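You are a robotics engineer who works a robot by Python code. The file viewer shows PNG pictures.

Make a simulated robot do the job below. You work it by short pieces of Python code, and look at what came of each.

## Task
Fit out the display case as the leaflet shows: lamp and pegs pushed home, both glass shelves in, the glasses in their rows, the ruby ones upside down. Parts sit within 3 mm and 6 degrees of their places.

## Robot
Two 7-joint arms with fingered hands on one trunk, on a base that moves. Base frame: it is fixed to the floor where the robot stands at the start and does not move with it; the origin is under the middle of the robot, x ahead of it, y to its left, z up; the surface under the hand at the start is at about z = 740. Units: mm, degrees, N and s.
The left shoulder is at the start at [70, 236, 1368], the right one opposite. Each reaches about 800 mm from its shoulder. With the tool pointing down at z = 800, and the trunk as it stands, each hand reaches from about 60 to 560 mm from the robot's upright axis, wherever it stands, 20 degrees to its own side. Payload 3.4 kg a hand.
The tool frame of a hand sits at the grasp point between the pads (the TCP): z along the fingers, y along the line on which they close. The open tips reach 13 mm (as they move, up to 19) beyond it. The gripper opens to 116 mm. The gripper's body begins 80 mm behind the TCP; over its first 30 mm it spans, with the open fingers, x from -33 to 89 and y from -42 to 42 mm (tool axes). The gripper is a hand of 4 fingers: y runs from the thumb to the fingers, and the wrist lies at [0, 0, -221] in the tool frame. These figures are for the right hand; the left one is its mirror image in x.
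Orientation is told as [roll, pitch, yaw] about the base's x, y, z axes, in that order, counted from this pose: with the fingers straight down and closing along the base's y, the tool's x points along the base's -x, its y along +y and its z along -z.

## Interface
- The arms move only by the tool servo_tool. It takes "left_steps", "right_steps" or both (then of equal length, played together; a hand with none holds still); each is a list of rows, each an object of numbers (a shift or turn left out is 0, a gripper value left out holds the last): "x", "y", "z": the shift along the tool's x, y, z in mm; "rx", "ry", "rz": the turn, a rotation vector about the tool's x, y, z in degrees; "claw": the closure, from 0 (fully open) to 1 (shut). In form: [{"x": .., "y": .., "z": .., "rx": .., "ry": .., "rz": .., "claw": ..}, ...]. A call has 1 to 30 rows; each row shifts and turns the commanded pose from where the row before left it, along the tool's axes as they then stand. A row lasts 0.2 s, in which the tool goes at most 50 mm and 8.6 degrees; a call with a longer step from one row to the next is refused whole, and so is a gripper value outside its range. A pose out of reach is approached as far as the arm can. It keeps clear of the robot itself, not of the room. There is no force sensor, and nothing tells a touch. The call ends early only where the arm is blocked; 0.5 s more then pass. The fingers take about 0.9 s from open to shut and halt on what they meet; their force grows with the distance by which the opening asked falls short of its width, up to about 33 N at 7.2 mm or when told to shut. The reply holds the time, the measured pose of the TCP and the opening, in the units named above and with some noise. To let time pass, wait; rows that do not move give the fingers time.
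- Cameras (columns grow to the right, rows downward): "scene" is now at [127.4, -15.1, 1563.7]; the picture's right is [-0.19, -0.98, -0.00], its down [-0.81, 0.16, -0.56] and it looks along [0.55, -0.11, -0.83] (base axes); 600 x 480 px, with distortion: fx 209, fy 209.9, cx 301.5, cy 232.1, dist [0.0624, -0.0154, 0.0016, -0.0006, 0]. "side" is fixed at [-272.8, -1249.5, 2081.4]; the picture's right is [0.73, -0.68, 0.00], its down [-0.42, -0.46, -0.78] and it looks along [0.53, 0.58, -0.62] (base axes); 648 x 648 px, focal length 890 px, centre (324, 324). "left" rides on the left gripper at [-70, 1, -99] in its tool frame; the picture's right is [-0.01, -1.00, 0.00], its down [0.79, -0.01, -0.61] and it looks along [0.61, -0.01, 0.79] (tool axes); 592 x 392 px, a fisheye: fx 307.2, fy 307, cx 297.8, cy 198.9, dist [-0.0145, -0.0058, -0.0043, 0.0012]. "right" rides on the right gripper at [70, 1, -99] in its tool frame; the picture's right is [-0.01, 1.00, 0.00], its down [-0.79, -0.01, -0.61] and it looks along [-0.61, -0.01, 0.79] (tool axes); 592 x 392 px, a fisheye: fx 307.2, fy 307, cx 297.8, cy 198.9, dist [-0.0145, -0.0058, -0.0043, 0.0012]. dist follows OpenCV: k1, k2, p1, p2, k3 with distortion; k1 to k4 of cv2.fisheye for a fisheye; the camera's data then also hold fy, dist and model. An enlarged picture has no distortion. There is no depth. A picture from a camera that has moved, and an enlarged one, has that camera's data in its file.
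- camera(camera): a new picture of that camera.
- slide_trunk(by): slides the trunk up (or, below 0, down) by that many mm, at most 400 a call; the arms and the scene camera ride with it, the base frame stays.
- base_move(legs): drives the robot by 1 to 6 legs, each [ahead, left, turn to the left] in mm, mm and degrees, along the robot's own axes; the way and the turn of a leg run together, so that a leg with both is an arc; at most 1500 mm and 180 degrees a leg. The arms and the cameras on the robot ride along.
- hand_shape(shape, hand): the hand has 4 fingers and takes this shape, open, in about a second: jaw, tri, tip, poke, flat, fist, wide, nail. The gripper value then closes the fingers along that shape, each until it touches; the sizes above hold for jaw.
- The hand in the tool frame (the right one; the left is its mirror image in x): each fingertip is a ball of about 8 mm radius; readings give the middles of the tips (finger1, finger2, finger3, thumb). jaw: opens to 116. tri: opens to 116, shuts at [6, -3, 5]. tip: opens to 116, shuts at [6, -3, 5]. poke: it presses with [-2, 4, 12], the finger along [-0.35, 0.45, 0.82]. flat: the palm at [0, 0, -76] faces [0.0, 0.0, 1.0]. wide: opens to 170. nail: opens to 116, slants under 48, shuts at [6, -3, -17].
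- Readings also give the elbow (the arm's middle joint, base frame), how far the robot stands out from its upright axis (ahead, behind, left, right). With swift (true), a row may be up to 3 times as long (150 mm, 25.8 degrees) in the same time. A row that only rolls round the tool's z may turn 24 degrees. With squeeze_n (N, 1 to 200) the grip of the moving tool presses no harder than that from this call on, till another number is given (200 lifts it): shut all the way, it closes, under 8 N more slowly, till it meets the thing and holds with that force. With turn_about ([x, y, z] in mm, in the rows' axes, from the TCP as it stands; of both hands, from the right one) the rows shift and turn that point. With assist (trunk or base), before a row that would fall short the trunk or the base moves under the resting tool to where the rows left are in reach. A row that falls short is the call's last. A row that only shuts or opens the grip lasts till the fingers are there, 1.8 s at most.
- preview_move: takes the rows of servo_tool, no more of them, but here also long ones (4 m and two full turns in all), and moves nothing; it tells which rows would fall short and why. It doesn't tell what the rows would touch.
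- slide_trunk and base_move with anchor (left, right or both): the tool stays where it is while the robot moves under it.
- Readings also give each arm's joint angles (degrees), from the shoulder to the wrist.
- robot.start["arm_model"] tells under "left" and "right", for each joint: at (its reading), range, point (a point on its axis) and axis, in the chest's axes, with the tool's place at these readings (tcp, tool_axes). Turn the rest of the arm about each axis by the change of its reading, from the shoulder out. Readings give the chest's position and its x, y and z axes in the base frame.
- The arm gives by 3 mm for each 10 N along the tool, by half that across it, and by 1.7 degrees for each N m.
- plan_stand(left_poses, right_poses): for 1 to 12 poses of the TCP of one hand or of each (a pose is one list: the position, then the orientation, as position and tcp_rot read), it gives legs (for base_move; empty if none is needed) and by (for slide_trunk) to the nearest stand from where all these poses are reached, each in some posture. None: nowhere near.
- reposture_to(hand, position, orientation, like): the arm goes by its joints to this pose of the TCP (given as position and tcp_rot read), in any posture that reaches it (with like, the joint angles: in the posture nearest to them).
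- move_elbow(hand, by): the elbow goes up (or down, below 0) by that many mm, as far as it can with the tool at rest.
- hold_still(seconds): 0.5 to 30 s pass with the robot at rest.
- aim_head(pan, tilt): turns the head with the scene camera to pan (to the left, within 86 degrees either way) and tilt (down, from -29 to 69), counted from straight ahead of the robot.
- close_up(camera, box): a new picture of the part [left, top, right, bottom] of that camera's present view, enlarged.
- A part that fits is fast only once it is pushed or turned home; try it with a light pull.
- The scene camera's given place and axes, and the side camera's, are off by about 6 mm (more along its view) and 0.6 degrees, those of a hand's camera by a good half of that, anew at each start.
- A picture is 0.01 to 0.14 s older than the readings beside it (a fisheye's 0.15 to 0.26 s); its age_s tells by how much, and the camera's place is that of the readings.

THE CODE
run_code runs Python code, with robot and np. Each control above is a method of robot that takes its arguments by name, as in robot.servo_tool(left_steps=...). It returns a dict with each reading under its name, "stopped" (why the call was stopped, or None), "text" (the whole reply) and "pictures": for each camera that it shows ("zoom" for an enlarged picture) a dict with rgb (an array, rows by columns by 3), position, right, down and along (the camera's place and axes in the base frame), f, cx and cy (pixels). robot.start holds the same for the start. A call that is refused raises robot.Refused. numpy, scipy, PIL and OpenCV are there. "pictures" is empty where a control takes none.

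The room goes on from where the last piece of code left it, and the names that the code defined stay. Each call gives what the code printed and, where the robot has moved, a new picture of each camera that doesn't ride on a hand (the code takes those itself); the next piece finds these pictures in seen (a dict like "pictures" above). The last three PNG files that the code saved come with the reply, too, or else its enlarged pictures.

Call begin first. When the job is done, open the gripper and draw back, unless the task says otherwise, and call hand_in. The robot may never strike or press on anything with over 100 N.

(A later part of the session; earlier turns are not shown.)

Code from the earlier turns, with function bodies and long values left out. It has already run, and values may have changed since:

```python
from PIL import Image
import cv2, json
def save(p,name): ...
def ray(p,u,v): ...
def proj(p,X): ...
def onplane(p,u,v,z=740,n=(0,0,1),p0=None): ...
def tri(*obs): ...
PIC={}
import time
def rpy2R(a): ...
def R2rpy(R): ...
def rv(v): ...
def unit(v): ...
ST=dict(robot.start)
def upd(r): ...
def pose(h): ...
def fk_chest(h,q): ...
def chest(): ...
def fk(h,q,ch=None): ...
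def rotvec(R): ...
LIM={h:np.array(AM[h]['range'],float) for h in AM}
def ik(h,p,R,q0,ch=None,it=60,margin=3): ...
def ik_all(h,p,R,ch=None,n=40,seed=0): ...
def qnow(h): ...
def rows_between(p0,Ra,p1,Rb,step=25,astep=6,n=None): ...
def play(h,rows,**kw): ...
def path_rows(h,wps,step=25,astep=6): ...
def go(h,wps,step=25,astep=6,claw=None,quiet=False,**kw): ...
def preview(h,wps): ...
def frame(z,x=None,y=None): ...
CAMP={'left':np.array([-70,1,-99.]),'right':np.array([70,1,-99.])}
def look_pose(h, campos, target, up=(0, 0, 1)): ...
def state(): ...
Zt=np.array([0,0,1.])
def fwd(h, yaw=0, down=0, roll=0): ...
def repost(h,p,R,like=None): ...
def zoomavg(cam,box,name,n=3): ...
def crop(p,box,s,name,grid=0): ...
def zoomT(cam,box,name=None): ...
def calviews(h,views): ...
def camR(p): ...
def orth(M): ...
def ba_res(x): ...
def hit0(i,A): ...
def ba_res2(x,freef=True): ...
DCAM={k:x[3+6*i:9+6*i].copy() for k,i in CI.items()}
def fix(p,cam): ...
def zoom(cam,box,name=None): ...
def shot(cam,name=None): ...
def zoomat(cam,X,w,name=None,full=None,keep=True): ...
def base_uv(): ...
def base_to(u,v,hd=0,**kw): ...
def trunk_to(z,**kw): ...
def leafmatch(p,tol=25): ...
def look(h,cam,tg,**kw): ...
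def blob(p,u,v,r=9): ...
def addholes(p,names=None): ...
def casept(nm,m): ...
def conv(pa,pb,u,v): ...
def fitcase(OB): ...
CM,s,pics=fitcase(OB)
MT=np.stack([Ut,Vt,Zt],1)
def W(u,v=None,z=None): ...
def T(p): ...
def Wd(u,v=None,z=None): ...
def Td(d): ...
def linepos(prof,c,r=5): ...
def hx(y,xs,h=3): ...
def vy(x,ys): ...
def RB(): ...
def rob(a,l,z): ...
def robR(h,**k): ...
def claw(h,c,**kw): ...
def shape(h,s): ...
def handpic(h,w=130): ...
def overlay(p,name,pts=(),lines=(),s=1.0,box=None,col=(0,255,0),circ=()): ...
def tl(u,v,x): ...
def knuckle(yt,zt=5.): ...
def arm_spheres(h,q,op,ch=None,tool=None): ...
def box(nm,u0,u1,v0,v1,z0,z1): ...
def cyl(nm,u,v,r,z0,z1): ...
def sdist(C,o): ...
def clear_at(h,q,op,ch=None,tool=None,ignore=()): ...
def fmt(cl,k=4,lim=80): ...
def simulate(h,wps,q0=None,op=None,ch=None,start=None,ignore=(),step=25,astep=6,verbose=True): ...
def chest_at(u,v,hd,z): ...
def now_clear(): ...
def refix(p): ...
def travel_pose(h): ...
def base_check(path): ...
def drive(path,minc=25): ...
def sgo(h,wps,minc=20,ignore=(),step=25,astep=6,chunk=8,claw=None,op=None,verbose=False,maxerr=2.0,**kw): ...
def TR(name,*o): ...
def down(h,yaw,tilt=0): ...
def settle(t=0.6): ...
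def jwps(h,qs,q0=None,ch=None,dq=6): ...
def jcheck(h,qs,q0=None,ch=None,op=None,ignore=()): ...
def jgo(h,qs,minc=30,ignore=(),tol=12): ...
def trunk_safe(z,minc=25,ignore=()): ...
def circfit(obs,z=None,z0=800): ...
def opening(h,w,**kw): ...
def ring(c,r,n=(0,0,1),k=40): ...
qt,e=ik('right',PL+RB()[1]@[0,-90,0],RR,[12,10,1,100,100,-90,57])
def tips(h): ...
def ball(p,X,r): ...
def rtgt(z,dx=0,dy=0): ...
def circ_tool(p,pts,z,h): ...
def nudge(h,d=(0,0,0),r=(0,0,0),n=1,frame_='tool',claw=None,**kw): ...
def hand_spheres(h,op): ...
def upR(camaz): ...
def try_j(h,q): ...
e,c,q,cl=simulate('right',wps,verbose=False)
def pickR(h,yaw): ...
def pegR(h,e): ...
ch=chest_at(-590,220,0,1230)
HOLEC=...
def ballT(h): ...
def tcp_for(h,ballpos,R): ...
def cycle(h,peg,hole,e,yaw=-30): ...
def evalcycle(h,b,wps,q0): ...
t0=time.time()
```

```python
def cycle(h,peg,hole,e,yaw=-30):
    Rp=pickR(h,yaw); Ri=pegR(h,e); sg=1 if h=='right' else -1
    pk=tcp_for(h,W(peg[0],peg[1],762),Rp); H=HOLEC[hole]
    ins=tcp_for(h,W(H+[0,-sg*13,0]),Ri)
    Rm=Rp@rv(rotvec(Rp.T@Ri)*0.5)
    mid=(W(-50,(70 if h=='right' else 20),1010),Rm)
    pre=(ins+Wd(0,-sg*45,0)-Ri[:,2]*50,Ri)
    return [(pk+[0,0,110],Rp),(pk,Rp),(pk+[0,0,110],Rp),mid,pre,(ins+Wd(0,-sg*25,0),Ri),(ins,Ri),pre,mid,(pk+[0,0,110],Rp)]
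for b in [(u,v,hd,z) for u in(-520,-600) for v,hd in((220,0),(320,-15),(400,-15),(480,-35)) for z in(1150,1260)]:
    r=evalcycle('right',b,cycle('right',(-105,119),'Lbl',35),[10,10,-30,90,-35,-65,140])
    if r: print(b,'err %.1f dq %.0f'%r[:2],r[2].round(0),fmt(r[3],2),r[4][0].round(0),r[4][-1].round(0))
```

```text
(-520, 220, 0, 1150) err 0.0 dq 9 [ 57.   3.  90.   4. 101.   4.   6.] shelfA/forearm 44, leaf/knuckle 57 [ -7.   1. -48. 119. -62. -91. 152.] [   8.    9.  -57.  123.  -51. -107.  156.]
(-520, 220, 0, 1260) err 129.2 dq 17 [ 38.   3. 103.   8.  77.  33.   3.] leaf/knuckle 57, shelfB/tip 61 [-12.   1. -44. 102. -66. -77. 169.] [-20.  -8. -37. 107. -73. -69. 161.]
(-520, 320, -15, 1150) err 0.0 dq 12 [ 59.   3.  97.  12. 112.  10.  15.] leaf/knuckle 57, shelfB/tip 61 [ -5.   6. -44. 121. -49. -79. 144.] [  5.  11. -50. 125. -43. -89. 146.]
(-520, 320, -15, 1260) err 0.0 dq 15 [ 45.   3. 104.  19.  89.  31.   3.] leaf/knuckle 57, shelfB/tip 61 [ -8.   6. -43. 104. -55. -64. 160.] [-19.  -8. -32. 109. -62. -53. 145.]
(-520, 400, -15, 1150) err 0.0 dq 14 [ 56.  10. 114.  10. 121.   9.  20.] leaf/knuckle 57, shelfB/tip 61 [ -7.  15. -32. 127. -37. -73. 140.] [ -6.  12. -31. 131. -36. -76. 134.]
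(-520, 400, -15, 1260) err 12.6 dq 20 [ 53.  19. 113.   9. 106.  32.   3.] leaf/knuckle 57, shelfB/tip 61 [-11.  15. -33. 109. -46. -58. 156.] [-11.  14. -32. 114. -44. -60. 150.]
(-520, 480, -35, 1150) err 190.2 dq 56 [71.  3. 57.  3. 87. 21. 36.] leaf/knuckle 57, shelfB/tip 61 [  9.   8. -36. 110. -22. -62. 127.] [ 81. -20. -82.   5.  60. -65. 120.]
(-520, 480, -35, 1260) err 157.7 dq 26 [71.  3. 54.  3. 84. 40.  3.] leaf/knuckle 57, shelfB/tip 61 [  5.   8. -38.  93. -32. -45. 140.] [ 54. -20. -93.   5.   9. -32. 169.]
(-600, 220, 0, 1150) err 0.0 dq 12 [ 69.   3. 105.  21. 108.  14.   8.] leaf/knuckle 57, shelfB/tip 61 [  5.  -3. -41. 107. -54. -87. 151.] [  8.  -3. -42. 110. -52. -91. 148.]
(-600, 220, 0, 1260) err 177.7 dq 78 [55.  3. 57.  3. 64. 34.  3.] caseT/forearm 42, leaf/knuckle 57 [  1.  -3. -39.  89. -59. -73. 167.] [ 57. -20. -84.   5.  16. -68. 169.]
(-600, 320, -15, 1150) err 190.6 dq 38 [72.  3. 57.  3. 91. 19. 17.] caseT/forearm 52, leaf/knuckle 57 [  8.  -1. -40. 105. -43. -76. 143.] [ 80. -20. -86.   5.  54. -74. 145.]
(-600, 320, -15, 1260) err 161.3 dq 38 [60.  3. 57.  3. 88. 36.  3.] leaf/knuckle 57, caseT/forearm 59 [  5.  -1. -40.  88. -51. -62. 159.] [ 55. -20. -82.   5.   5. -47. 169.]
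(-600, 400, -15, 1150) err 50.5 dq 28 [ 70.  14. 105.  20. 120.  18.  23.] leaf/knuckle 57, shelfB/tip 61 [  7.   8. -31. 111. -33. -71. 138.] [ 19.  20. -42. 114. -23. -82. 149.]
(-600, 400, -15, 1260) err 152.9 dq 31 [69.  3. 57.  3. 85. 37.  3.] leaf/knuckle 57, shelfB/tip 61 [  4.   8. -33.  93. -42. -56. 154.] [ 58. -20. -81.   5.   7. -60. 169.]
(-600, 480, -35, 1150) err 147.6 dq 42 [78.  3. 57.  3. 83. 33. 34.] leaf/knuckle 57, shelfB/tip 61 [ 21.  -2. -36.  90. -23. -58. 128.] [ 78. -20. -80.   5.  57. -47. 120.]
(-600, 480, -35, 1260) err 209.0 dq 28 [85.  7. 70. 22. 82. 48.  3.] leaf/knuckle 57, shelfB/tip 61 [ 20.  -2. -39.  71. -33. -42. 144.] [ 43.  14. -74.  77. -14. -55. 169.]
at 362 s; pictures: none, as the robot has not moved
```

```python
def park_pose(h):
    sg=1 if h=='left' else -1
    return rob(500,sg*290,-10),robR(h,yaw=sg*8,down=-20)
sgo('left',[(rob(540,200,-60),robR('left',yaw=0,down=-20)),park_pose('left')],verbose=True)
sgo('right',[(rob(430,-170,0),upR(90))])
ch=chest_at(-540,370,-12,1160)
PREP=(W(-120,110,900),pickR('right',-20))
qt,e=ik('right',*PREP,[-5,10,-35,120,-40,-70,145],ch); print(qt,e,T(fk('right',qt)[0]))
jgo('right',[[10,12,-28,100,0,30,30],[5,12,-30,110,-20,-30,90],qt])
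```

```text
sim [-217.6  330.5 1222.4] ikerr 0.0 dq 4 [ -2.  24. -18. 130. 123.  31. -21.] elb [-667.  477. 1029.] | 
  sim [-256.5  420.9 1272.4] ikerr 5.7 dq 4 [-10.  35.  -2. 141. 135.  37. -24.] elb [-696.  526. 1055.] | 
Traceback (most recent call last):
  File "code81", line 5, in <module>
    sgo('left',[(rob(540,200,-60),robR('left',yaw=0,down=-20)),park_pose('left')],verbose=True)
    ~~~^^^^^^^^^^^^^^^^^^^^^^^^^^^^^^^^^^^^^^^^^^^^^^^^^^^^^^^^^^^^^^^^^^^^^^^^^^^^^^^^^^^^^^^^
RuntimeError: refused: ikerr 5.7 clear
at 362 s; pictures: none, as the robot has not moved
```

```python
def park_pose(h):
    sg=1 if h=='left' else -1
    return rob(530,sg*290,-15),robR(h,yaw=sg*8,down=-20)
sgo('left',[(rob(540,200,-60),robR('left',yaw=0,down=-20)),park_pose('left')])
sgo('right',[(rob(430,-170,0),upR(90))])
ch=chest_at(-540,370,-12,1160)
PREP=(W(-120,110,900),pickR('right',-20))
qt,e=ik('right',*PREP,[-5,10,-35,120,-40,-70,145],ch); print(qt,e,T(fk('right',qt)[0]))
jgo('right',[[10,12,-28,100,0,30,30],[5,12,-30,110,-20,-30,90],qt])
```

```text
left at [-228.7  420.5 1269.1] err [-2.2 -0.1  1.7] [ 0.1  0.1 -0.1] op 58.8 elb [-673.  534. 1062.] q [ -5.  36.  -5. 137. 137.  39. -24.] | 
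right at [-332.7  -39.6 1284.7] err [-1.  -1.3 -0.6] [-0.2  0.  -0. ] op 59.9 elb [-615. -154. 1025.] q [ 11.  14. -23.  98.  17.  78. -24.] | 
[ -9.5  19.9 -29.6 136.  -28.1 -72.9 133.5] 0.0012706365603525947 [-298.   -34.6 1022.7]
joint path: shelfA/tip 132, caseL/tip 179 lowest tcp 1023
right None [-224.8  102.1 1208.7] [ 10.  12. -28. 100.   0.  30.  30.] dq [0. 0. 0. 0. 0. 0. 0.]
right None [-179.2   80.1 1052.4] [  4.  12. -29. 110. -20. -29.  89.] dq [-1. -0.  1. -0.  0.  1. -1.]
right None [-293.7  -35.5 1021.2] [ -8.  22. -31. 136. -28. -74. 136.] dq [ 2.  2. -2. -0.  0. -1.  3.]
at 374 s; pictures: scene, side
```

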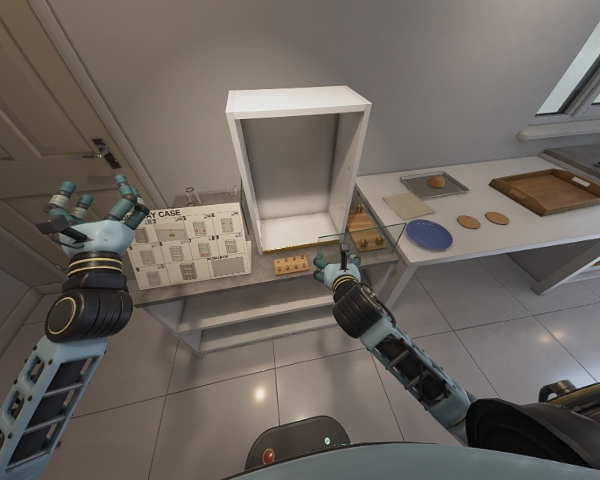

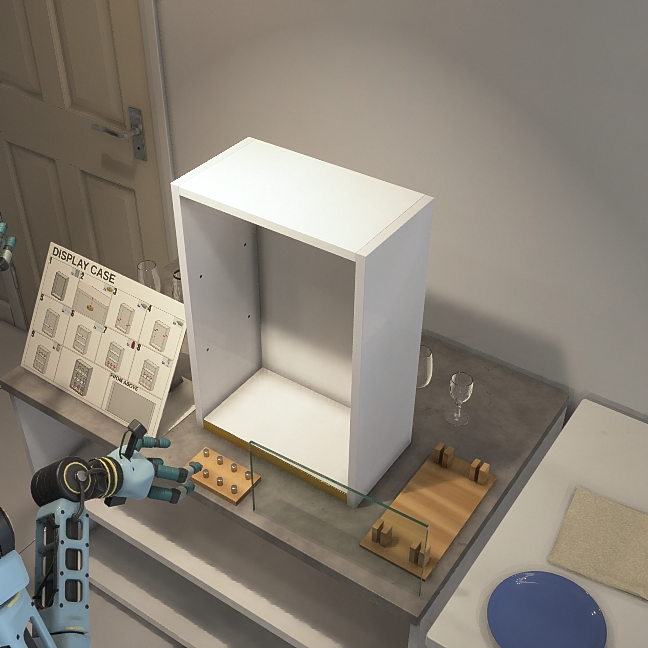

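```python
drive([(-760,400,-12),(-550,365,-12)])
trunk_safe(1160)
opening('right',30)
sgo('right',[(W(-130,110,850),pickR('right',-20))],verbose=True)
upd(robot.aim_head(pan=-15,tilt=45))
settle(); shot('right','pg0'); zoomat('right',W(-85,85,762),200,'pg1')
```

```text
base path: caseL/rtip 103, table/BASE 122, shelfA/rtip 128
base None [-758.1  400.6  -11.9]
base None [-553.8  363.   -12.2]
trunk: 
chest z 1158.8
  sim [-130.  110.  850.] ikerr 0.0 dq 4 [-10.  22. -33. 128. -32. -66. 142.] elb [-575.   38.  900.] | pegboard/tip 53
right at [-131.9  112.3  850.7] err [-1.9  2.3  0.7] [-0.1  0.1 -0.1] op 30.1 elb [-577.   41.  898.] q [-12.  21. -33. 129. -34. -66. 142.] | pegboard/tip 54
at 386 s; pictures: scene, side, pg0.png, pg1.png
```

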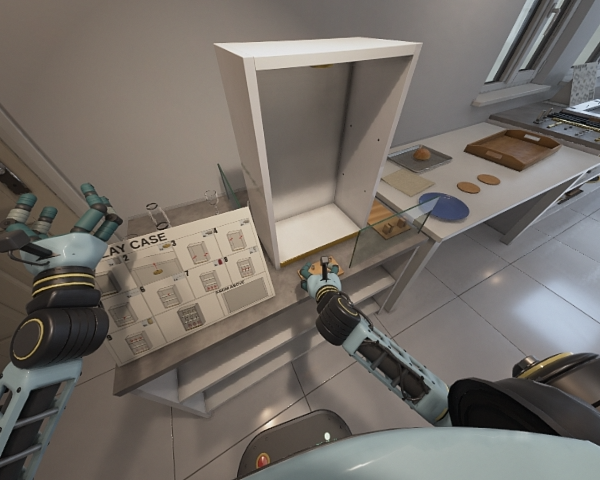

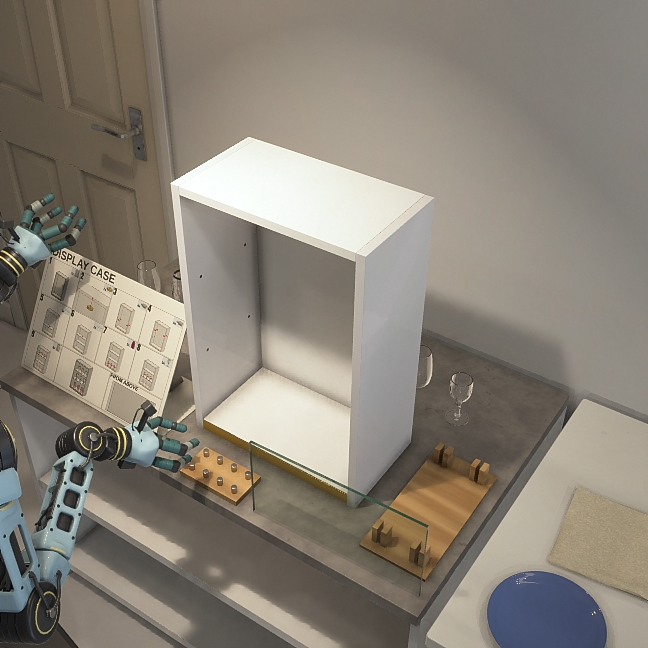

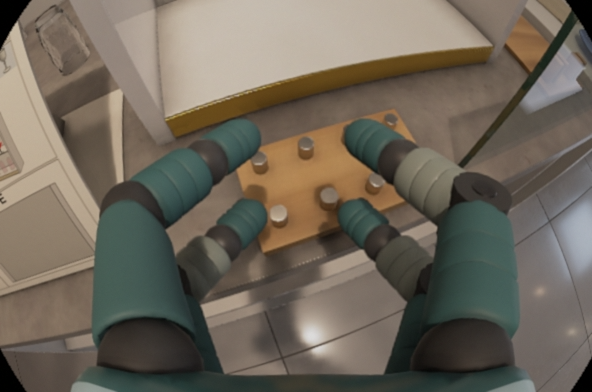

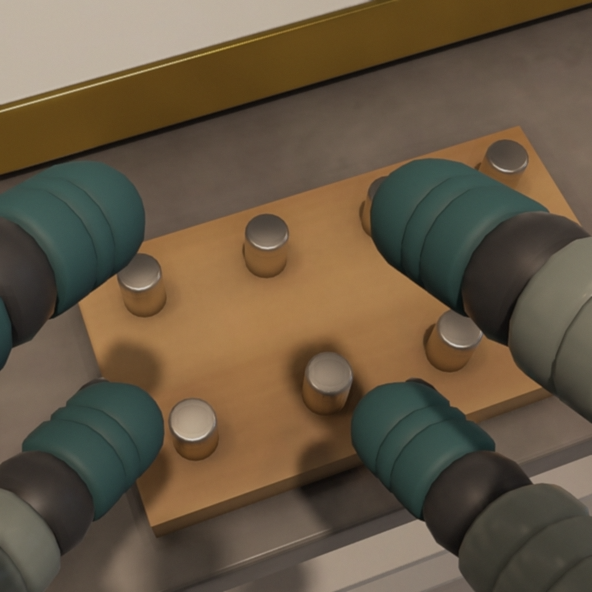

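```python
opening('right',60)
sgo('right',[(W(-175,130,810),fwd('right',yaw=-25,down=12))],verbose=True)
settle(); zoomat('right',W(-85,85,762),200,'pg2')
zoomat('side',W(-85,65,762),108,'pg3')
```

```text
sim [-175.  130.  810.] ikerr 6.4 dq 24 [-36.  -3. -23. 116. -90. -32. 169.] elb [-665.  176.  923.] | pegboard/tip 37, table/tip 43
Traceback (most recent call last):
  File "code84", line 3, in <module>
    sgo('right',[(W(-175,130,810),fwd('right',yaw=-25,down=12))],verbose=True)
    ~~~^^^^^^^^^^^^^^^^^^^^^^^^^^^^^^^^^^^^^^^^^^^^^^^^^^^^^^^^^^^^^^^^^^^^^^^
RuntimeError: refused: ikerr 6.4 clear pegboard/tip 37, table/tip 43
at 387 s; pictures: scene, side
```

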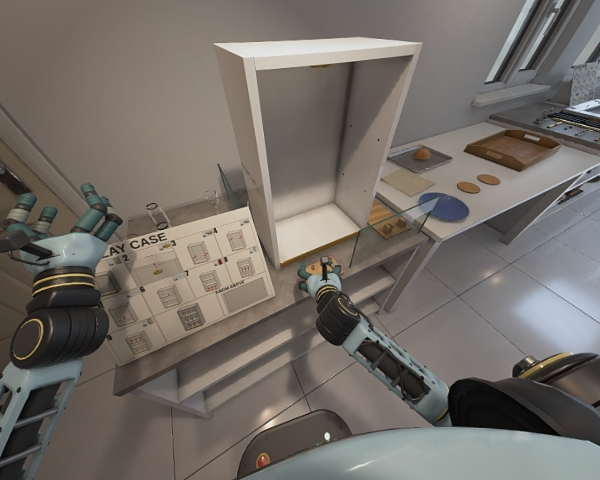

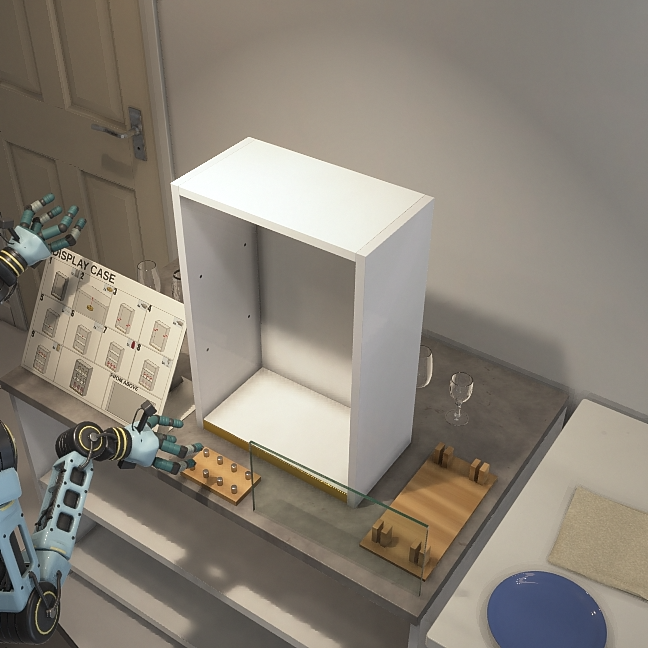

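```python
sgo('right',[(W(-185,140,815),pickR('right',-20))],verbose=True)
settle(); zoomat('right',W(-85,85,762),200,'pg2')
zoomat('side',W(-85,65,762),108,'pg3')
```

```text
sim [-185.  140.  815.] ikerr 0.0 dq 5 [-22.  22. -38. 129. -46. -62. 151.] elb [-626.   49.  910.] | pegboard/tip 48, table/tip 57
right at [-183.7  141.1  815.9] err [1.3 1.1 0.9] [-0.1  0.   0.4] op 59.3 elb [-628.   45.  912.] q [-22.  23. -38. 129. -47. -62. 151.] | table/tip 57
at 389 s; pictures: scene, side, pg2.png, pg3.png
```

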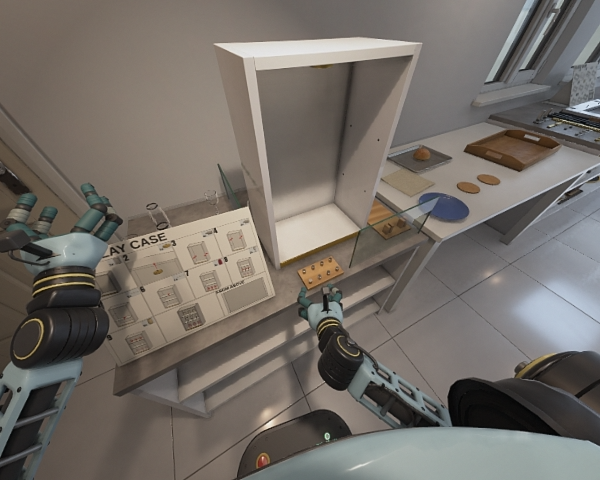

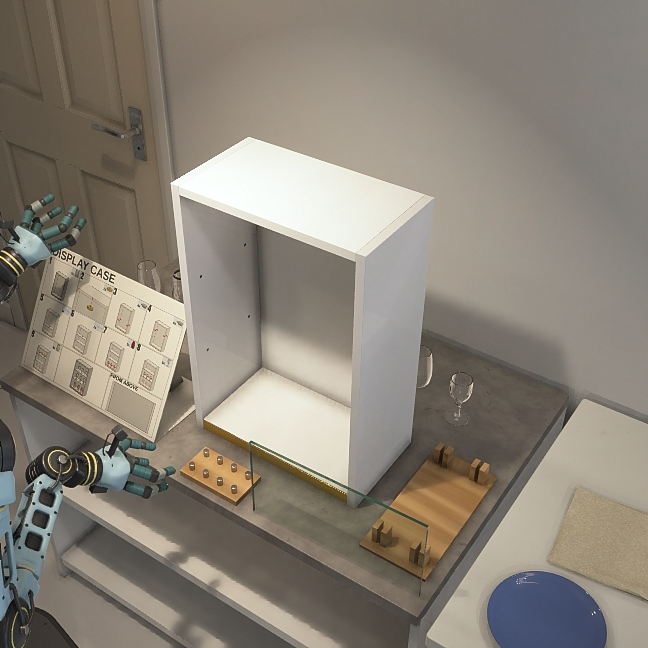

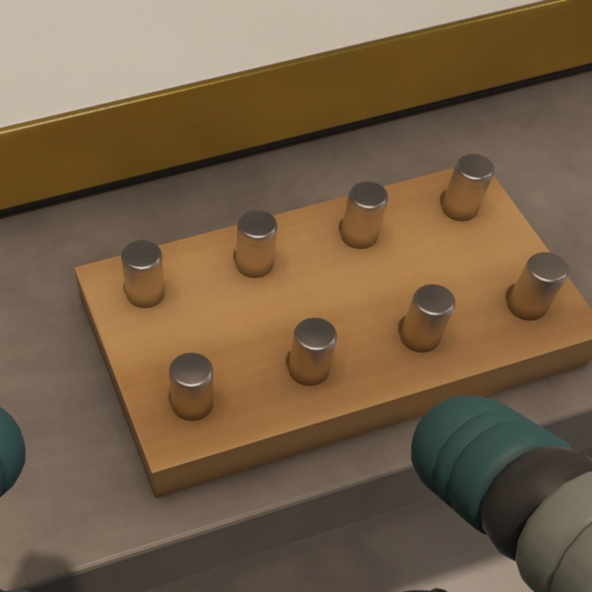

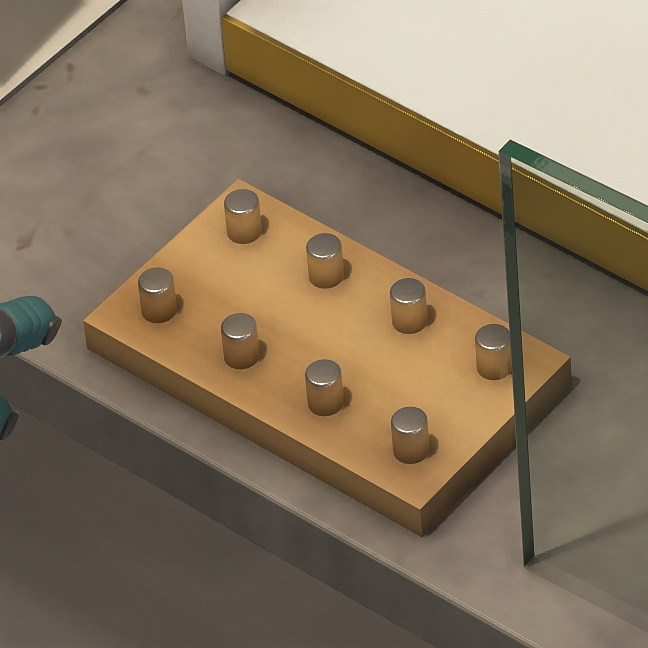

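```python
PEG={}
o1=dict(B1=(140,271),B2=(267,231),B4=(506,157),F1=(193,419),F2=(328,372),F3=(458,329))
o2=dict(B1=(142,254),B2=(257,224),B3=(368,195),B4=(474,167),F1=(191,369),F2=(315,334),F3=(433,300),F4=(547,268))
o3=dict(B1=(242,202),B2=(324,246),B3=(408,291),B4=(492,337),F1=(156,280),F2=(239,326),F3=(323,372),F4=(409,419))
for k in o2:
    ob=[(PIC['pg2'],*o2[k]),(PIC['pg3'],*o3[k])]+([(PIC['pg1'],*o1[k])] if k in o1 else [])
    X,e=tri(*ob); PEG[k]=T(X); print(k,T(X),e, T(tri(ob[0],ob[2])[0]) if k in o1 else '')
p=PIC['pg2']; X=W(PEG['F1'])
d=np.linalg.norm(onplane(p,168,369,z=X[2])-onplane(p,214,369,z=X[2])); print('dia',d)
for z in(12,14,16,18): print(z,proj(p,X-[0,0,z]-Wd(unit([.94,-.34,0]))*d/2))
print('board',T(tri((PIC['pg2'],149,474),(PIC['pg3'],84,322),(PIC['pg1'],153,526))[0]),T(tri((PIC['pg2'],157,497),(PIC['pg3'],87,349))[0]))
p=PIC['pg3']; print('shelfA bottom',T(onplane(p,524,565,z=741)),T(onplane(p,534,560,z=741)))
```

```text
B1 [-63.5 118.4 768.3] [0.6, 1.0, 0.5] [-63.7 118.3 767.6]
B2 [-63.5  82.9 768.2] [0.6, 1.1, 0.5] [-63.6  82.7 767.5]
B3 [-63.2  47.1 768.1] [0.9, 0.9] 
B4 [-63.9  11.7 768.2] [0.6, 1.2, 0.7] [-64.8  12.1 768.4]
F1 [-107.4  118.6  768.7] [0.7, 1.2, 0.5] [-107.5  118.6  767.6]
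F2 [-107.2   83.1  768.2] [0.8, 1.2, 0.4] [-107.3   82.8  767.1]
F3 [-107.4   47.6  768.3] [0.7, 1.4, 0.7] [-108.1   47.7  768. ]
F4 [-107.2   11.6  768.4] [1.3, 1.3] 
dia 12.161647096214761
12 [191.4 413. ]
14 [191.6 417.4]
16 [191.7 421.7]
18 [191.9 425.9]
board [-125.   136.7  753.1] [-125.4  136.1  741.1]
shelfA bottom [-114.6  -40.3  741. ] [-111.2  -41.6  741. ]
at 389 s; pictures: none, as the robot has not moved
```

```python
for k in PEG: PEG[k][2]=768.2
CAMT={}
for h in('left','right'):
    ps=[p for p in PIC.values() if p.get('cam')==h and 'raw' in p and 'tool' in p]
    Rm=orth(np.mean([p['tool'][1].T@p['raw'][1] for p in ps],0)); CAMT[h]=(CAMP[h]+DCAM[h][:3],rv(DCAM[h][3:])@Rm)
def toolpic(p):
    q=dict(p); c,Rc=CAMT[p['cam']]; q['position']=c.copy(); q['right'],q['down'],q['along']=Rc.T; return q
def axisT(h): return np.array([-np.sin(np.radians(60))*(1 if h=='right' else -1),0,0.5])
GRIPD=4.7
PBOX={'right':[240,160,360,280],'left':[240,160,360,280]}
def peg_tcp(h,k,R,above=0): return W(PEG[k]+[0,0,above-GRIPD])-R@ballT(h)
box('pegboard',-126,-45,-8,138,742,753)
opening('right',22)
Rp=pickR('right',-20)
sgo('right',[(peg_tcp('right','F1',Rp,40),Rp),(peg_tcp('right','F1',Rp,18),Rp)],minc=5,step=12)
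settle(); p=zoom('right',PBOX['right'],'pk1'); q=toolpic(p); print(ST['right_opening'],ST['right_fingertips'])
yb=ST['right_opening']/2+8
P,R=p['tool']
overlay(q,'pk1',lines=[ball(q,np.array([-19,s*yb,5.]),8) for s in(1,-1)]+[ring(R.T@(W(PEG['F1'])-P),6,n=R.T@Zt)])
```

```text
right at [-101.8  114.8  798.9] err [-0.  -1.8 -1.1] [ 0.3  0.1 -0.3] op 20.8 elb [-559.   55.  896.] q [ -8.  18. -34. 115. -36. -58. 147.] | pegboard/tip 18, table/tip 29
20.8 [[18.4, 18.3, 5.0], [-18.9, 19.4, 5.2], [-19.3, -17.5, 4.0], [18.0, -19.7, 4.7]]
at 394 s; pictures: scene, side, pk1.png
```

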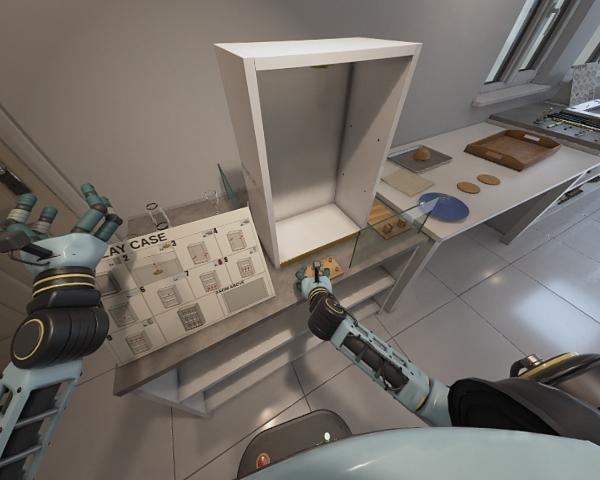

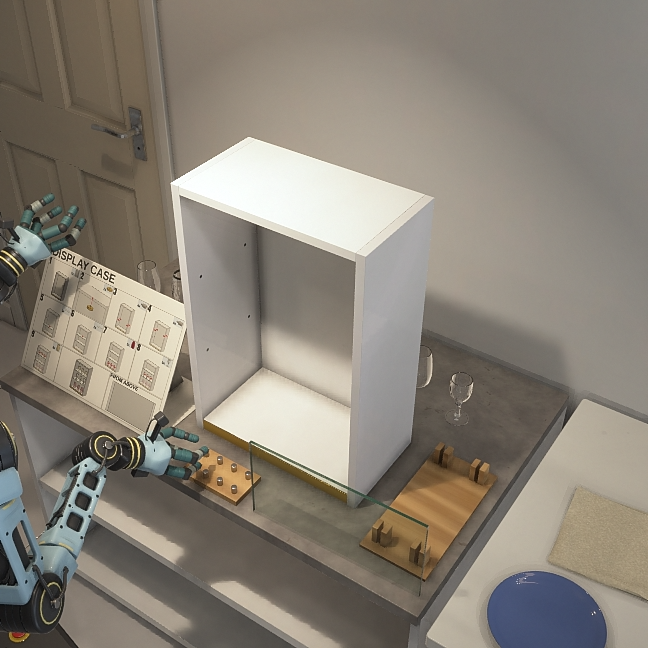

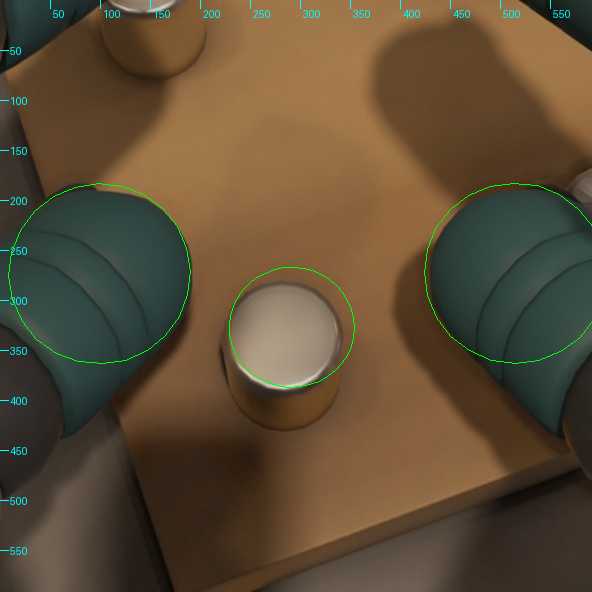

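```python
lib='''
from scipy.ndimage import map_coordinates
from scipy.optimize import minimize
def ringfit(q,c0,n,r,span=4.0,rs=None,arc=None):
    g=cv2.GaussianBlur(q['rgb'].astype(float).mean(2),(0,0),1.2)
    F=frame(n,x=[0,1,0.01]); a=np.linspace(0,2*np.pi,72,endpoint=False)
    if arc is not None: a=a[arc(a)]
    D=np.cos(a)[:,None]*F[:,0]+np.sin(a)[:,None]*F[:,1]
    def samp(c,rr): uv=proj(q,c+rr*D); return map_coordinates(g,[uv[:,1],uv[:,0]],order=1,mode='nearest')
    def score(x):
        c=c0+x[0]*F[:,0]+x[1]*F[:,1]
        return np.mean([np.sqrt(np.abs(samp(c,rr+.15)-samp(c,rr-.15))).mean() for rr in (rs or [r])])
    best=max(((score((i,j)),i,j) for i in np.arange(-span,span+.01,.25) for j in np.arange(-span,span+.01,.25)))
    s=minimize(lambda x:-score(x),best[1:],method='Nelder-Mead',options=dict(xatol=.02,fatol=1e-3,initial_simplex=np.array([best[1:],[best[1]+.2,best[2]],[best[1],best[2]+.2]])))
    return c0+s.x[0]*F[:,0]+s.x[1]*F[:,1],-s.fun
def tile(ims,name='a',cols=3,size=300):
    ims=[np.array(Image.fromarray(np.array(i)).resize((size,int(size*np.array(i).shape[0]/np.array(i).shape[1])),Image.LANCZOS)) for i in ims]
    hh=max(i.shape[0] for i in ims); ims=[np.pad(i,((0,hh-i.shape[0]),(0,0),(0,0))) for i in ims]
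    cols=min(cols,len(ims))
    while len(ims)%cols: ims.append(ims[0]*0)
    Image.fromarray(np.vstack([np.hstack(ims[i:i+cols]) for i in range(0,len(ims),cols)])).save(name+'.png')
def see_pegtop(h,c0=None,k=None,ims=None,span=4):
    p=zoom(h,PBOX[h]); q=toolpic(p); P,R=p['tool']; a=axisT(h)
    if c0 is None: c0=R.T@(W(PEG[k])-P)
    c,s=ringfit(q,c0,a,5.5,span=span,rs=[5.3,5.6,5.9])
    if ims is not None: ims.append(overlay(q,None,lines=[ring(c,5.9,n=a)]))
    return c,s,q
def lateral(h,d): a=axisT(h); return d-a*(d@a)
'''
exec(lib); open('lib7.py','w').write(lib)
h='right'; ims=[]
TOPT=lambda h:ballT(h)+[0,0,0.5]-GRIPD*axisT(h)
c,s,q=see_pegtop(h,k='F1',ims=ims); d=c-TOPT(h); print(c,s,'move',lateral(h,d),d@axisT(h))
nudge(h,lateral(h,d)+axisT(h)*(d@axisT(h)-8),n=3); nudge(h,axisT(h)*8,n=4); settle()
c,s,q=see_pegtop(h,k='F1',ims=ims); d=c-TOPT(h); print(c,s,'move',lateral(h,d),d@axisT(h),T(pose(h)[0]+pose(h)[1]@ballT(h)))
ims.append(zoomat('side',W(PEG['F1']),108)['rgb'])
tile(ims,size=400)
```

```text
[-30.1  -2.5   9.4] 3.767045616470927 move [-0.6 -2.5 -1.1] 16.725701803148908
[-15.5   0.    1.5] 4.130793345035517 move [-0.4  0.  -0.7] 0.11377768541483768 [-107.5  119.1  763.9]
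at 396 s; pictures: scene, side, a.png
```

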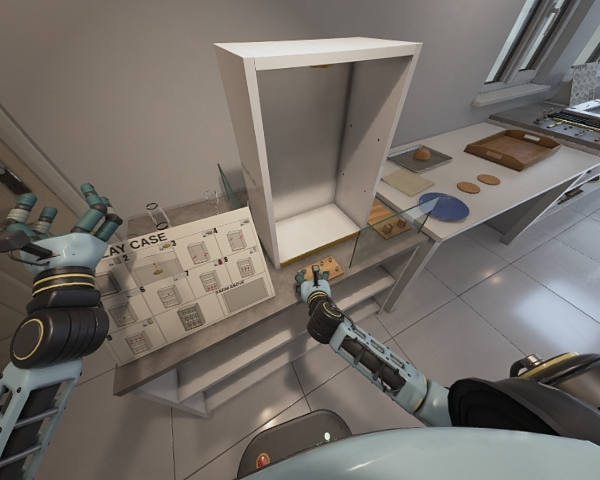

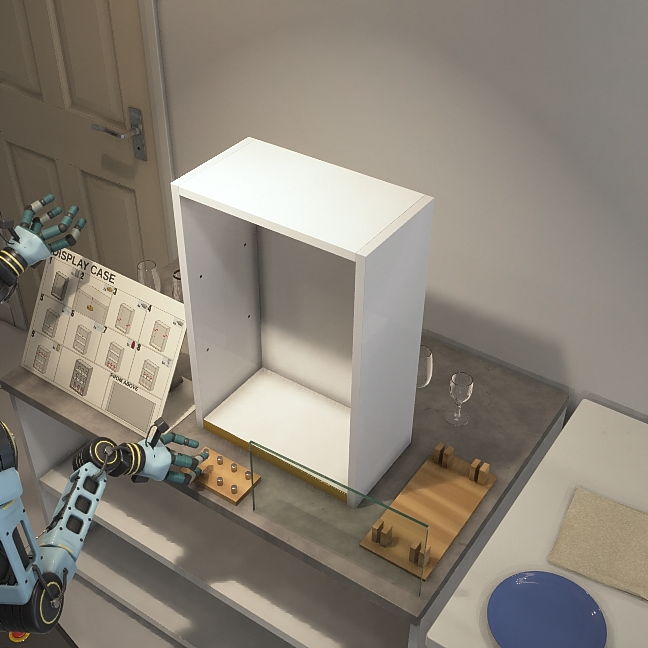

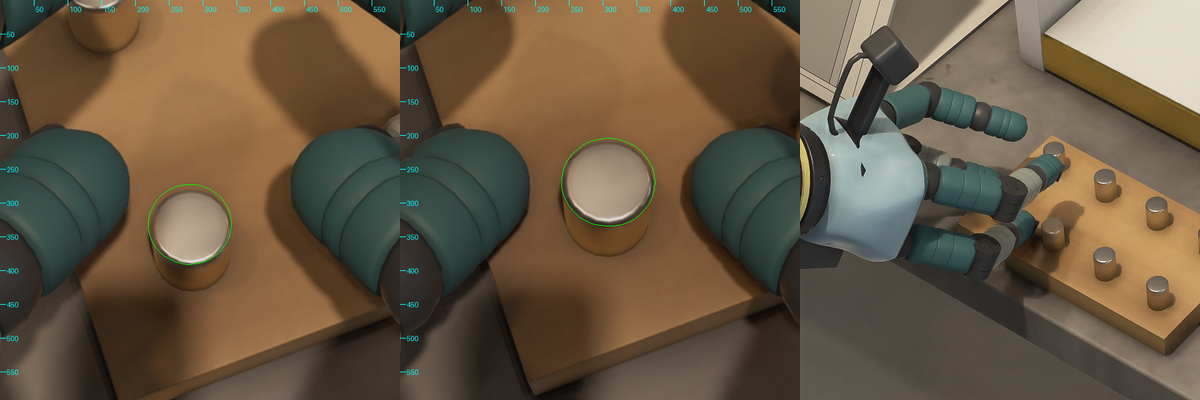

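```python
def see_pegtop(h,c0=None,k=None,ims=None,span=4):
    p=zoom(h,PBOX[h]); q=toolpic(p); P,R=p['tool']; a=axisT(h)
    if c0 is None: c0=R.T@(W(PEG[k])-P)
    c,s=ringfit(q,c0,a,5.5,span=span,rs=[4.8,5.1,5.5])
    if ims is not None: ims.append(overlay(q,None,lines=[ring(c,5.5,n=a)]))
    return c,s,q
ims=[]; a=axisT(h)
c,s,q=see_pegtop(h,c0=c,ims=None); print(c); nudge(h,lateral(h,c-TOPT(h)))
print(claw(h,1,squeeze_n=20),ST[h+'_fingertips']); settle()
c1,s,q=see_pegtop(h,c0=TOPT(h),ims=ims); print(c1,s)
print(nudge(h,-a*14,n=7)); settle()
c2,s,q=see_pegtop(h,c0=TOPT(h),ims=ims); print(c2,s)
print(nudge(h,-a*12,n=3)); settle()
c3,s,q=see_pegtop(h,c0=TOPT(h),ims=ims); print(c3,s,ST[h+'_opening'],ST[h+'_fingertips'])
tile(ims,size=400); PIC['pk3']=q
P,R=pose(h); zoomat('side',P+R@ballT(h),60,'b'); zoomat('scene',P+R@ballT(h),60,'c')
```

```text
[-15.4  -0.    1.5]
0.0 [[18.9, 7.2, 4.2], [-18.7, 10.8, 5.8], [-18.6, -10.2, 3.6], [18.0, -3.2, 2.8]]
[-15.4   0.5   1.4] 4.032457865649581
[10.6  0.1 -6.7]
[-15.1   0.5   1.8] 3.806579101132591
[11.2  0.3 -6.8]
[-15.1   0.5   1.8] 3.7929240037747607 0.0 [[18.9, 7.2, 4.2], [-18.7, 10.8, 5.8], [-19.0, -9.9, 3.9], [18.0, -3.2, 2.8]]
at 403 s; pictures: scene, side, a.png, b.png, c.png
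```

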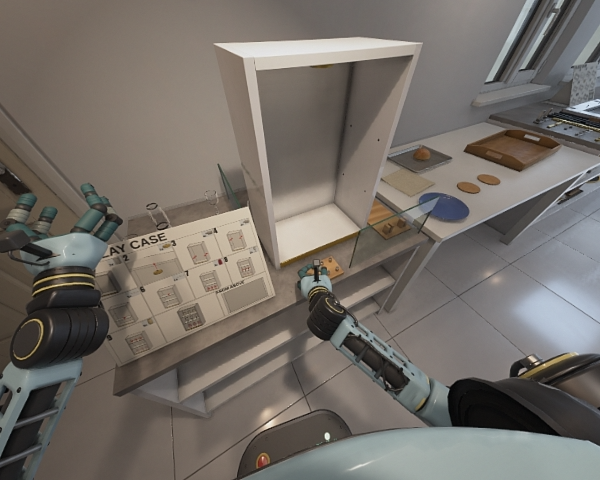

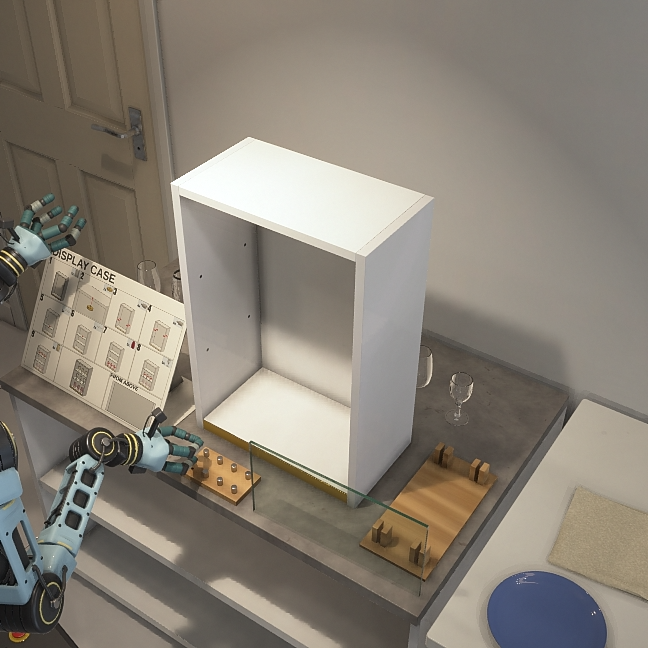

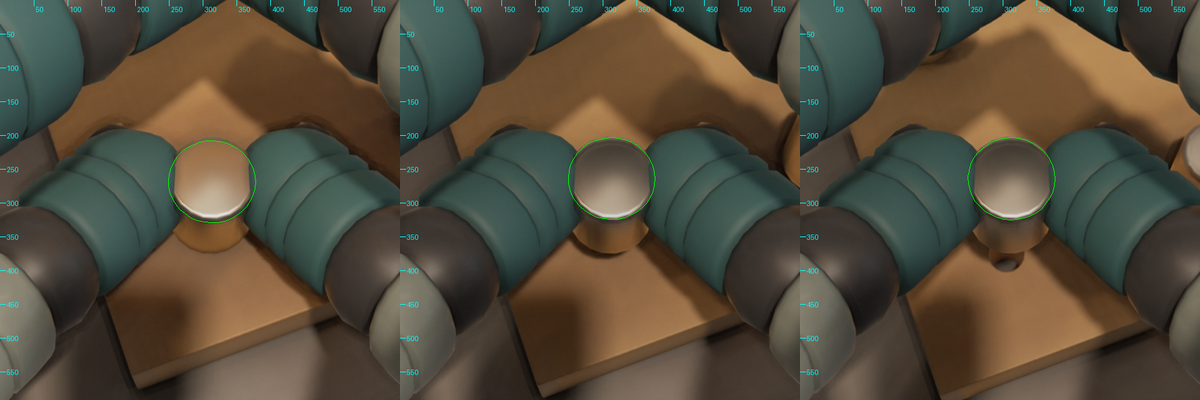

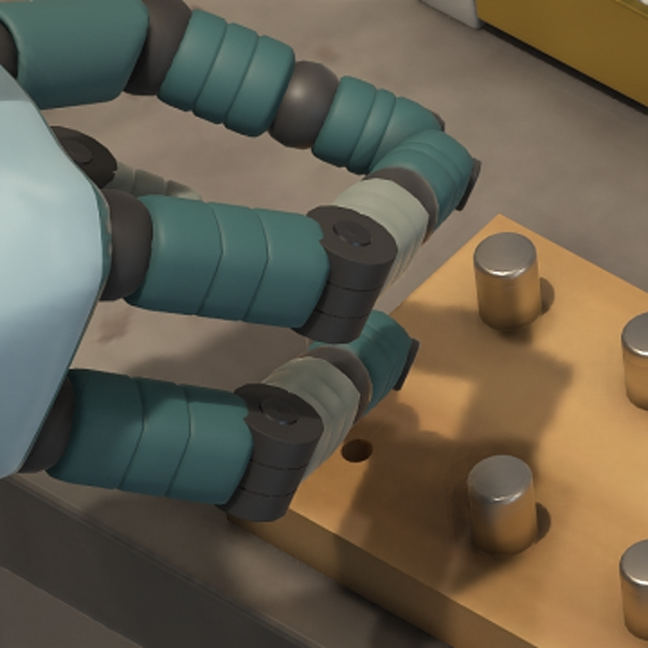

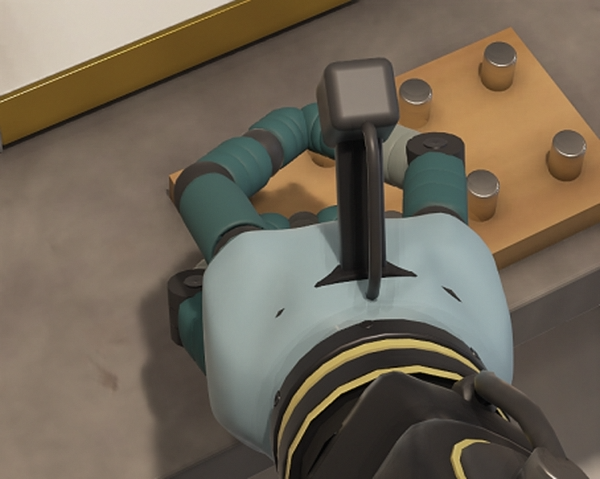

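```python
PT={h:c3}
def ins_tcp(h,hole,R,gap):
    n=R@axisT(h); return W(HOLEC[hole])-n*gap-R@(PT[h]+15*axisT(h))
def to_hole(h,hole,e,verbose=False):
    Ri=pegR(h,e); P,Rp=pose(h); sg=1 if h=='right' else -1
    Rm=Rp@rv(rotvec(Rp.T@Ri)*0.5); up=hole[2]=='u'
    mid=(W(-50,(70 if h=='right' else 20),1040 if up else 1010),Rm)
    pre=ins_tcp(h,hole,Ri,55)-Ri[:,2]*45
    wps=[(np.r_[P[:2],880],Rp),mid,(pre,Ri)]
    sgo(h,wps,minc=12,verbose=verbose,op=10)
    sgo(h,[(ins_tcp(h,hole,Ri,27),Ri)],minc=4,step=10,op=10)
    settle()
def see_hole(h,hole,ims=None,r=40):
    p=zoom(h,PBOX[h]); q=toolpic(p); P,R=p['tool']; a=axisT(h)
    Ht=R.T@(W(HOLEC[hole])-P); uv=proj(q,Ht)
    if ims is not None: ims.append(overlay(q,None,lines=[ring(Ht,3,n=a)]))
    return q,Ht,uv
to_hole(h,'Lbl',35,verbose=True)
ims=[]; q,Ht,uv=see_hole(h,'Lbl',ims); print(Ht,uv); c,s,_=see_pegtop(h,c0=PT[h],ims=ims); print(c)
tile(ims,size=592)
```

```text
sim [-104.   117.9  880. ] ikerr 0.0 dq 4 [ -4.  17. -32. 127. -29. -71. 136.] elb [-543.   54.  895.] | pegboard/tip 52, table/tip 63
  sim [ -50.   70. 1010.] ikerr 0.0 dq 8 [ 23.   3.  -0. 123.  17. -99. 136.] elb [-405.   79.  922.] | 
  sim [141.1  74.1 957.9] ikerr 0.0 dq 14 [ 56.  -4.  18.  49.  35. -71. 137.] elb [-296.   77. 1030.] | caseB/tip 37, caseL/knuckle 70, shelfA/forearm 80
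right at [140.3  72.8 960.4] err [-0.8 -1.3  2.5] [-0.3 -0.1  0.2] op 0.0 elb [-299.   80. 1024.] q [ 54.  -4.  19.  53.  33. -72. 138.] | caseB/tip 41
right at [174.4 125.1 934.3] err [ 1.3  0.5 -1.3] [-0.  -0.4 -0.4] op 0.0 elb [-284.   94. 1048.] q [ 60.  -8.  18.  37.  32. -60. 135.] | caseB/tip 7, caseL/tip 28
[-52.    0.2  20.7] [306.5 406.6]
[-15.2   0.5   1.6]
at 411 s; pictures: scene, side, a.png
```

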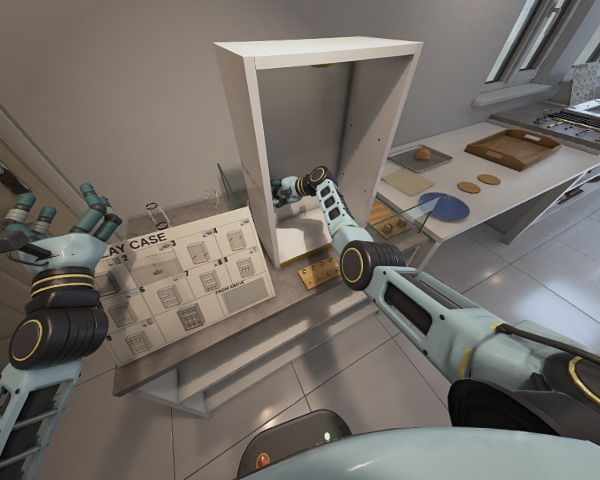

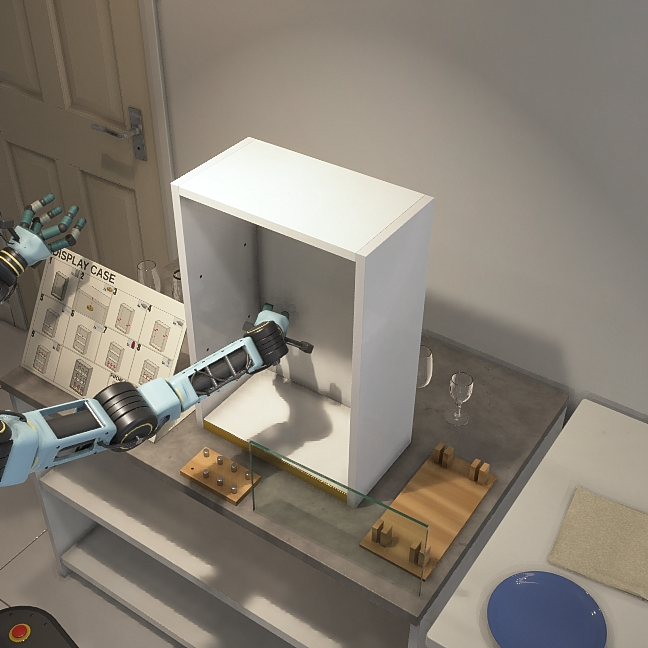

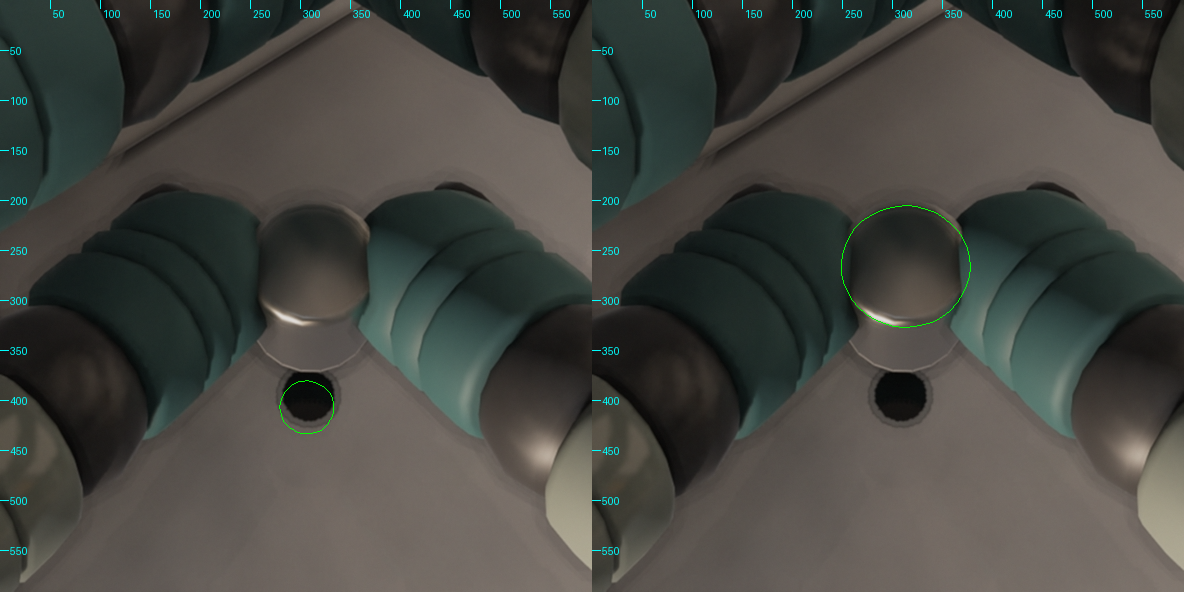

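```python
lib='''
def darkfit(q,c0,n,r=3.0,span=3.5):
    g=cv2.GaussianBlur(q['rgb'].astype(float).mean(2),(0,0),1.2)
    F=frame(n,x=[0,1,0.01]); a=np.linspace(0,2*np.pi,60,endpoint=False); D=np.cos(a)[:,None]*F[:,0]+np.sin(a)[:,None]*F[:,1]
    def samp(c,rr): uv=proj(q,c+rr*D); return map_coordinates(g,[uv[:,1],uv[:,0]],order=1,mode='nearest')
    def score(x):
        c=c0+x[0]*F[:,0]+x[1]*F[:,1]
        return np.log((samp(c,r+.25)+5)/(samp(c,r-.25)+5)).clip(-.5,.9).mean()-0.01*samp(c,r/2).mean()
    best=max(((score((i,j)),i,j) for i in np.arange(-span,span+.01,.25) for j in np.arange(-span,span+.01,.25)))
    s=minimize(lambda x:-score(x),best[1:],method='Nelder-Mead',options=dict(xatol=.02,fatol=1e-4,initial_simplex=np.array([best[1:],[best[1]+.2,best[2]],[best[1],best[2]+.2]])))
    return c0+s.x[0]*F[:,0]+s.x[1]*F[:,1],-s.fun
def aim_hole(h,hole,ims=None):
    a=axisT(h); p=zoom(h,PBOX[h]); q=toolpic(p); P,R=p['tool']
    Ht,s=darkfit(q,R.T@(W(HOLEC[hole])-P),a)
    c,s2=ringfit(q,PT[h],a,5.5,span=1.5,rs=[4.8,5.1,5.5])
    sh=c+15*a
    if ims is not None: ims.append(overlay(q,None,lines=[ring(Ht,3,n=a),ring(c,5.5,n=a),ring(sh,6,n=a)],box=(150,150,470,470),s=1.25))
    d=Ht-sh; print('  hole score %.2f top'%s,c,'lateral',lateral(h,d).round(2).tolist(),'gap %.1f'%(d@a),'hole in case',T(P+R@Ht)-HOLEC[hole])
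    return lateral(h,d),d@a,s
'''
exec(lib); open('lib8.py','w').write(lib)
ims=[]; d,g,s=aim_hole(h,'Lbl',ims)
nudge(h,d); settle(); d,g,s=aim_hole(h,'Lbl',ims)
q=PIC['pk3']; ims.append(overlay(q,None,lines=[ring(c3,5.5,n=a),ring(c3+15*a,6,n=a),ring(c3+41*a,2.7,n=a)],box=(150,150,470,470),s=1.25))
tile(ims,size=400)
```

```text
hole score 0.69 top [-15.2   0.5   1.6] lateral [-0.26, -0.06, -0.46] gap 26.3 hole in case [ 1.  -0.  -0.9]
  hole score 0.69 top [-15.2   0.5   1.6] lateral [-0.26, -0.05, -0.46] gap 26.4 hole in case [ 1.  -0.  -0.9]
at 412 s; pictures: scene, side, a.png
```

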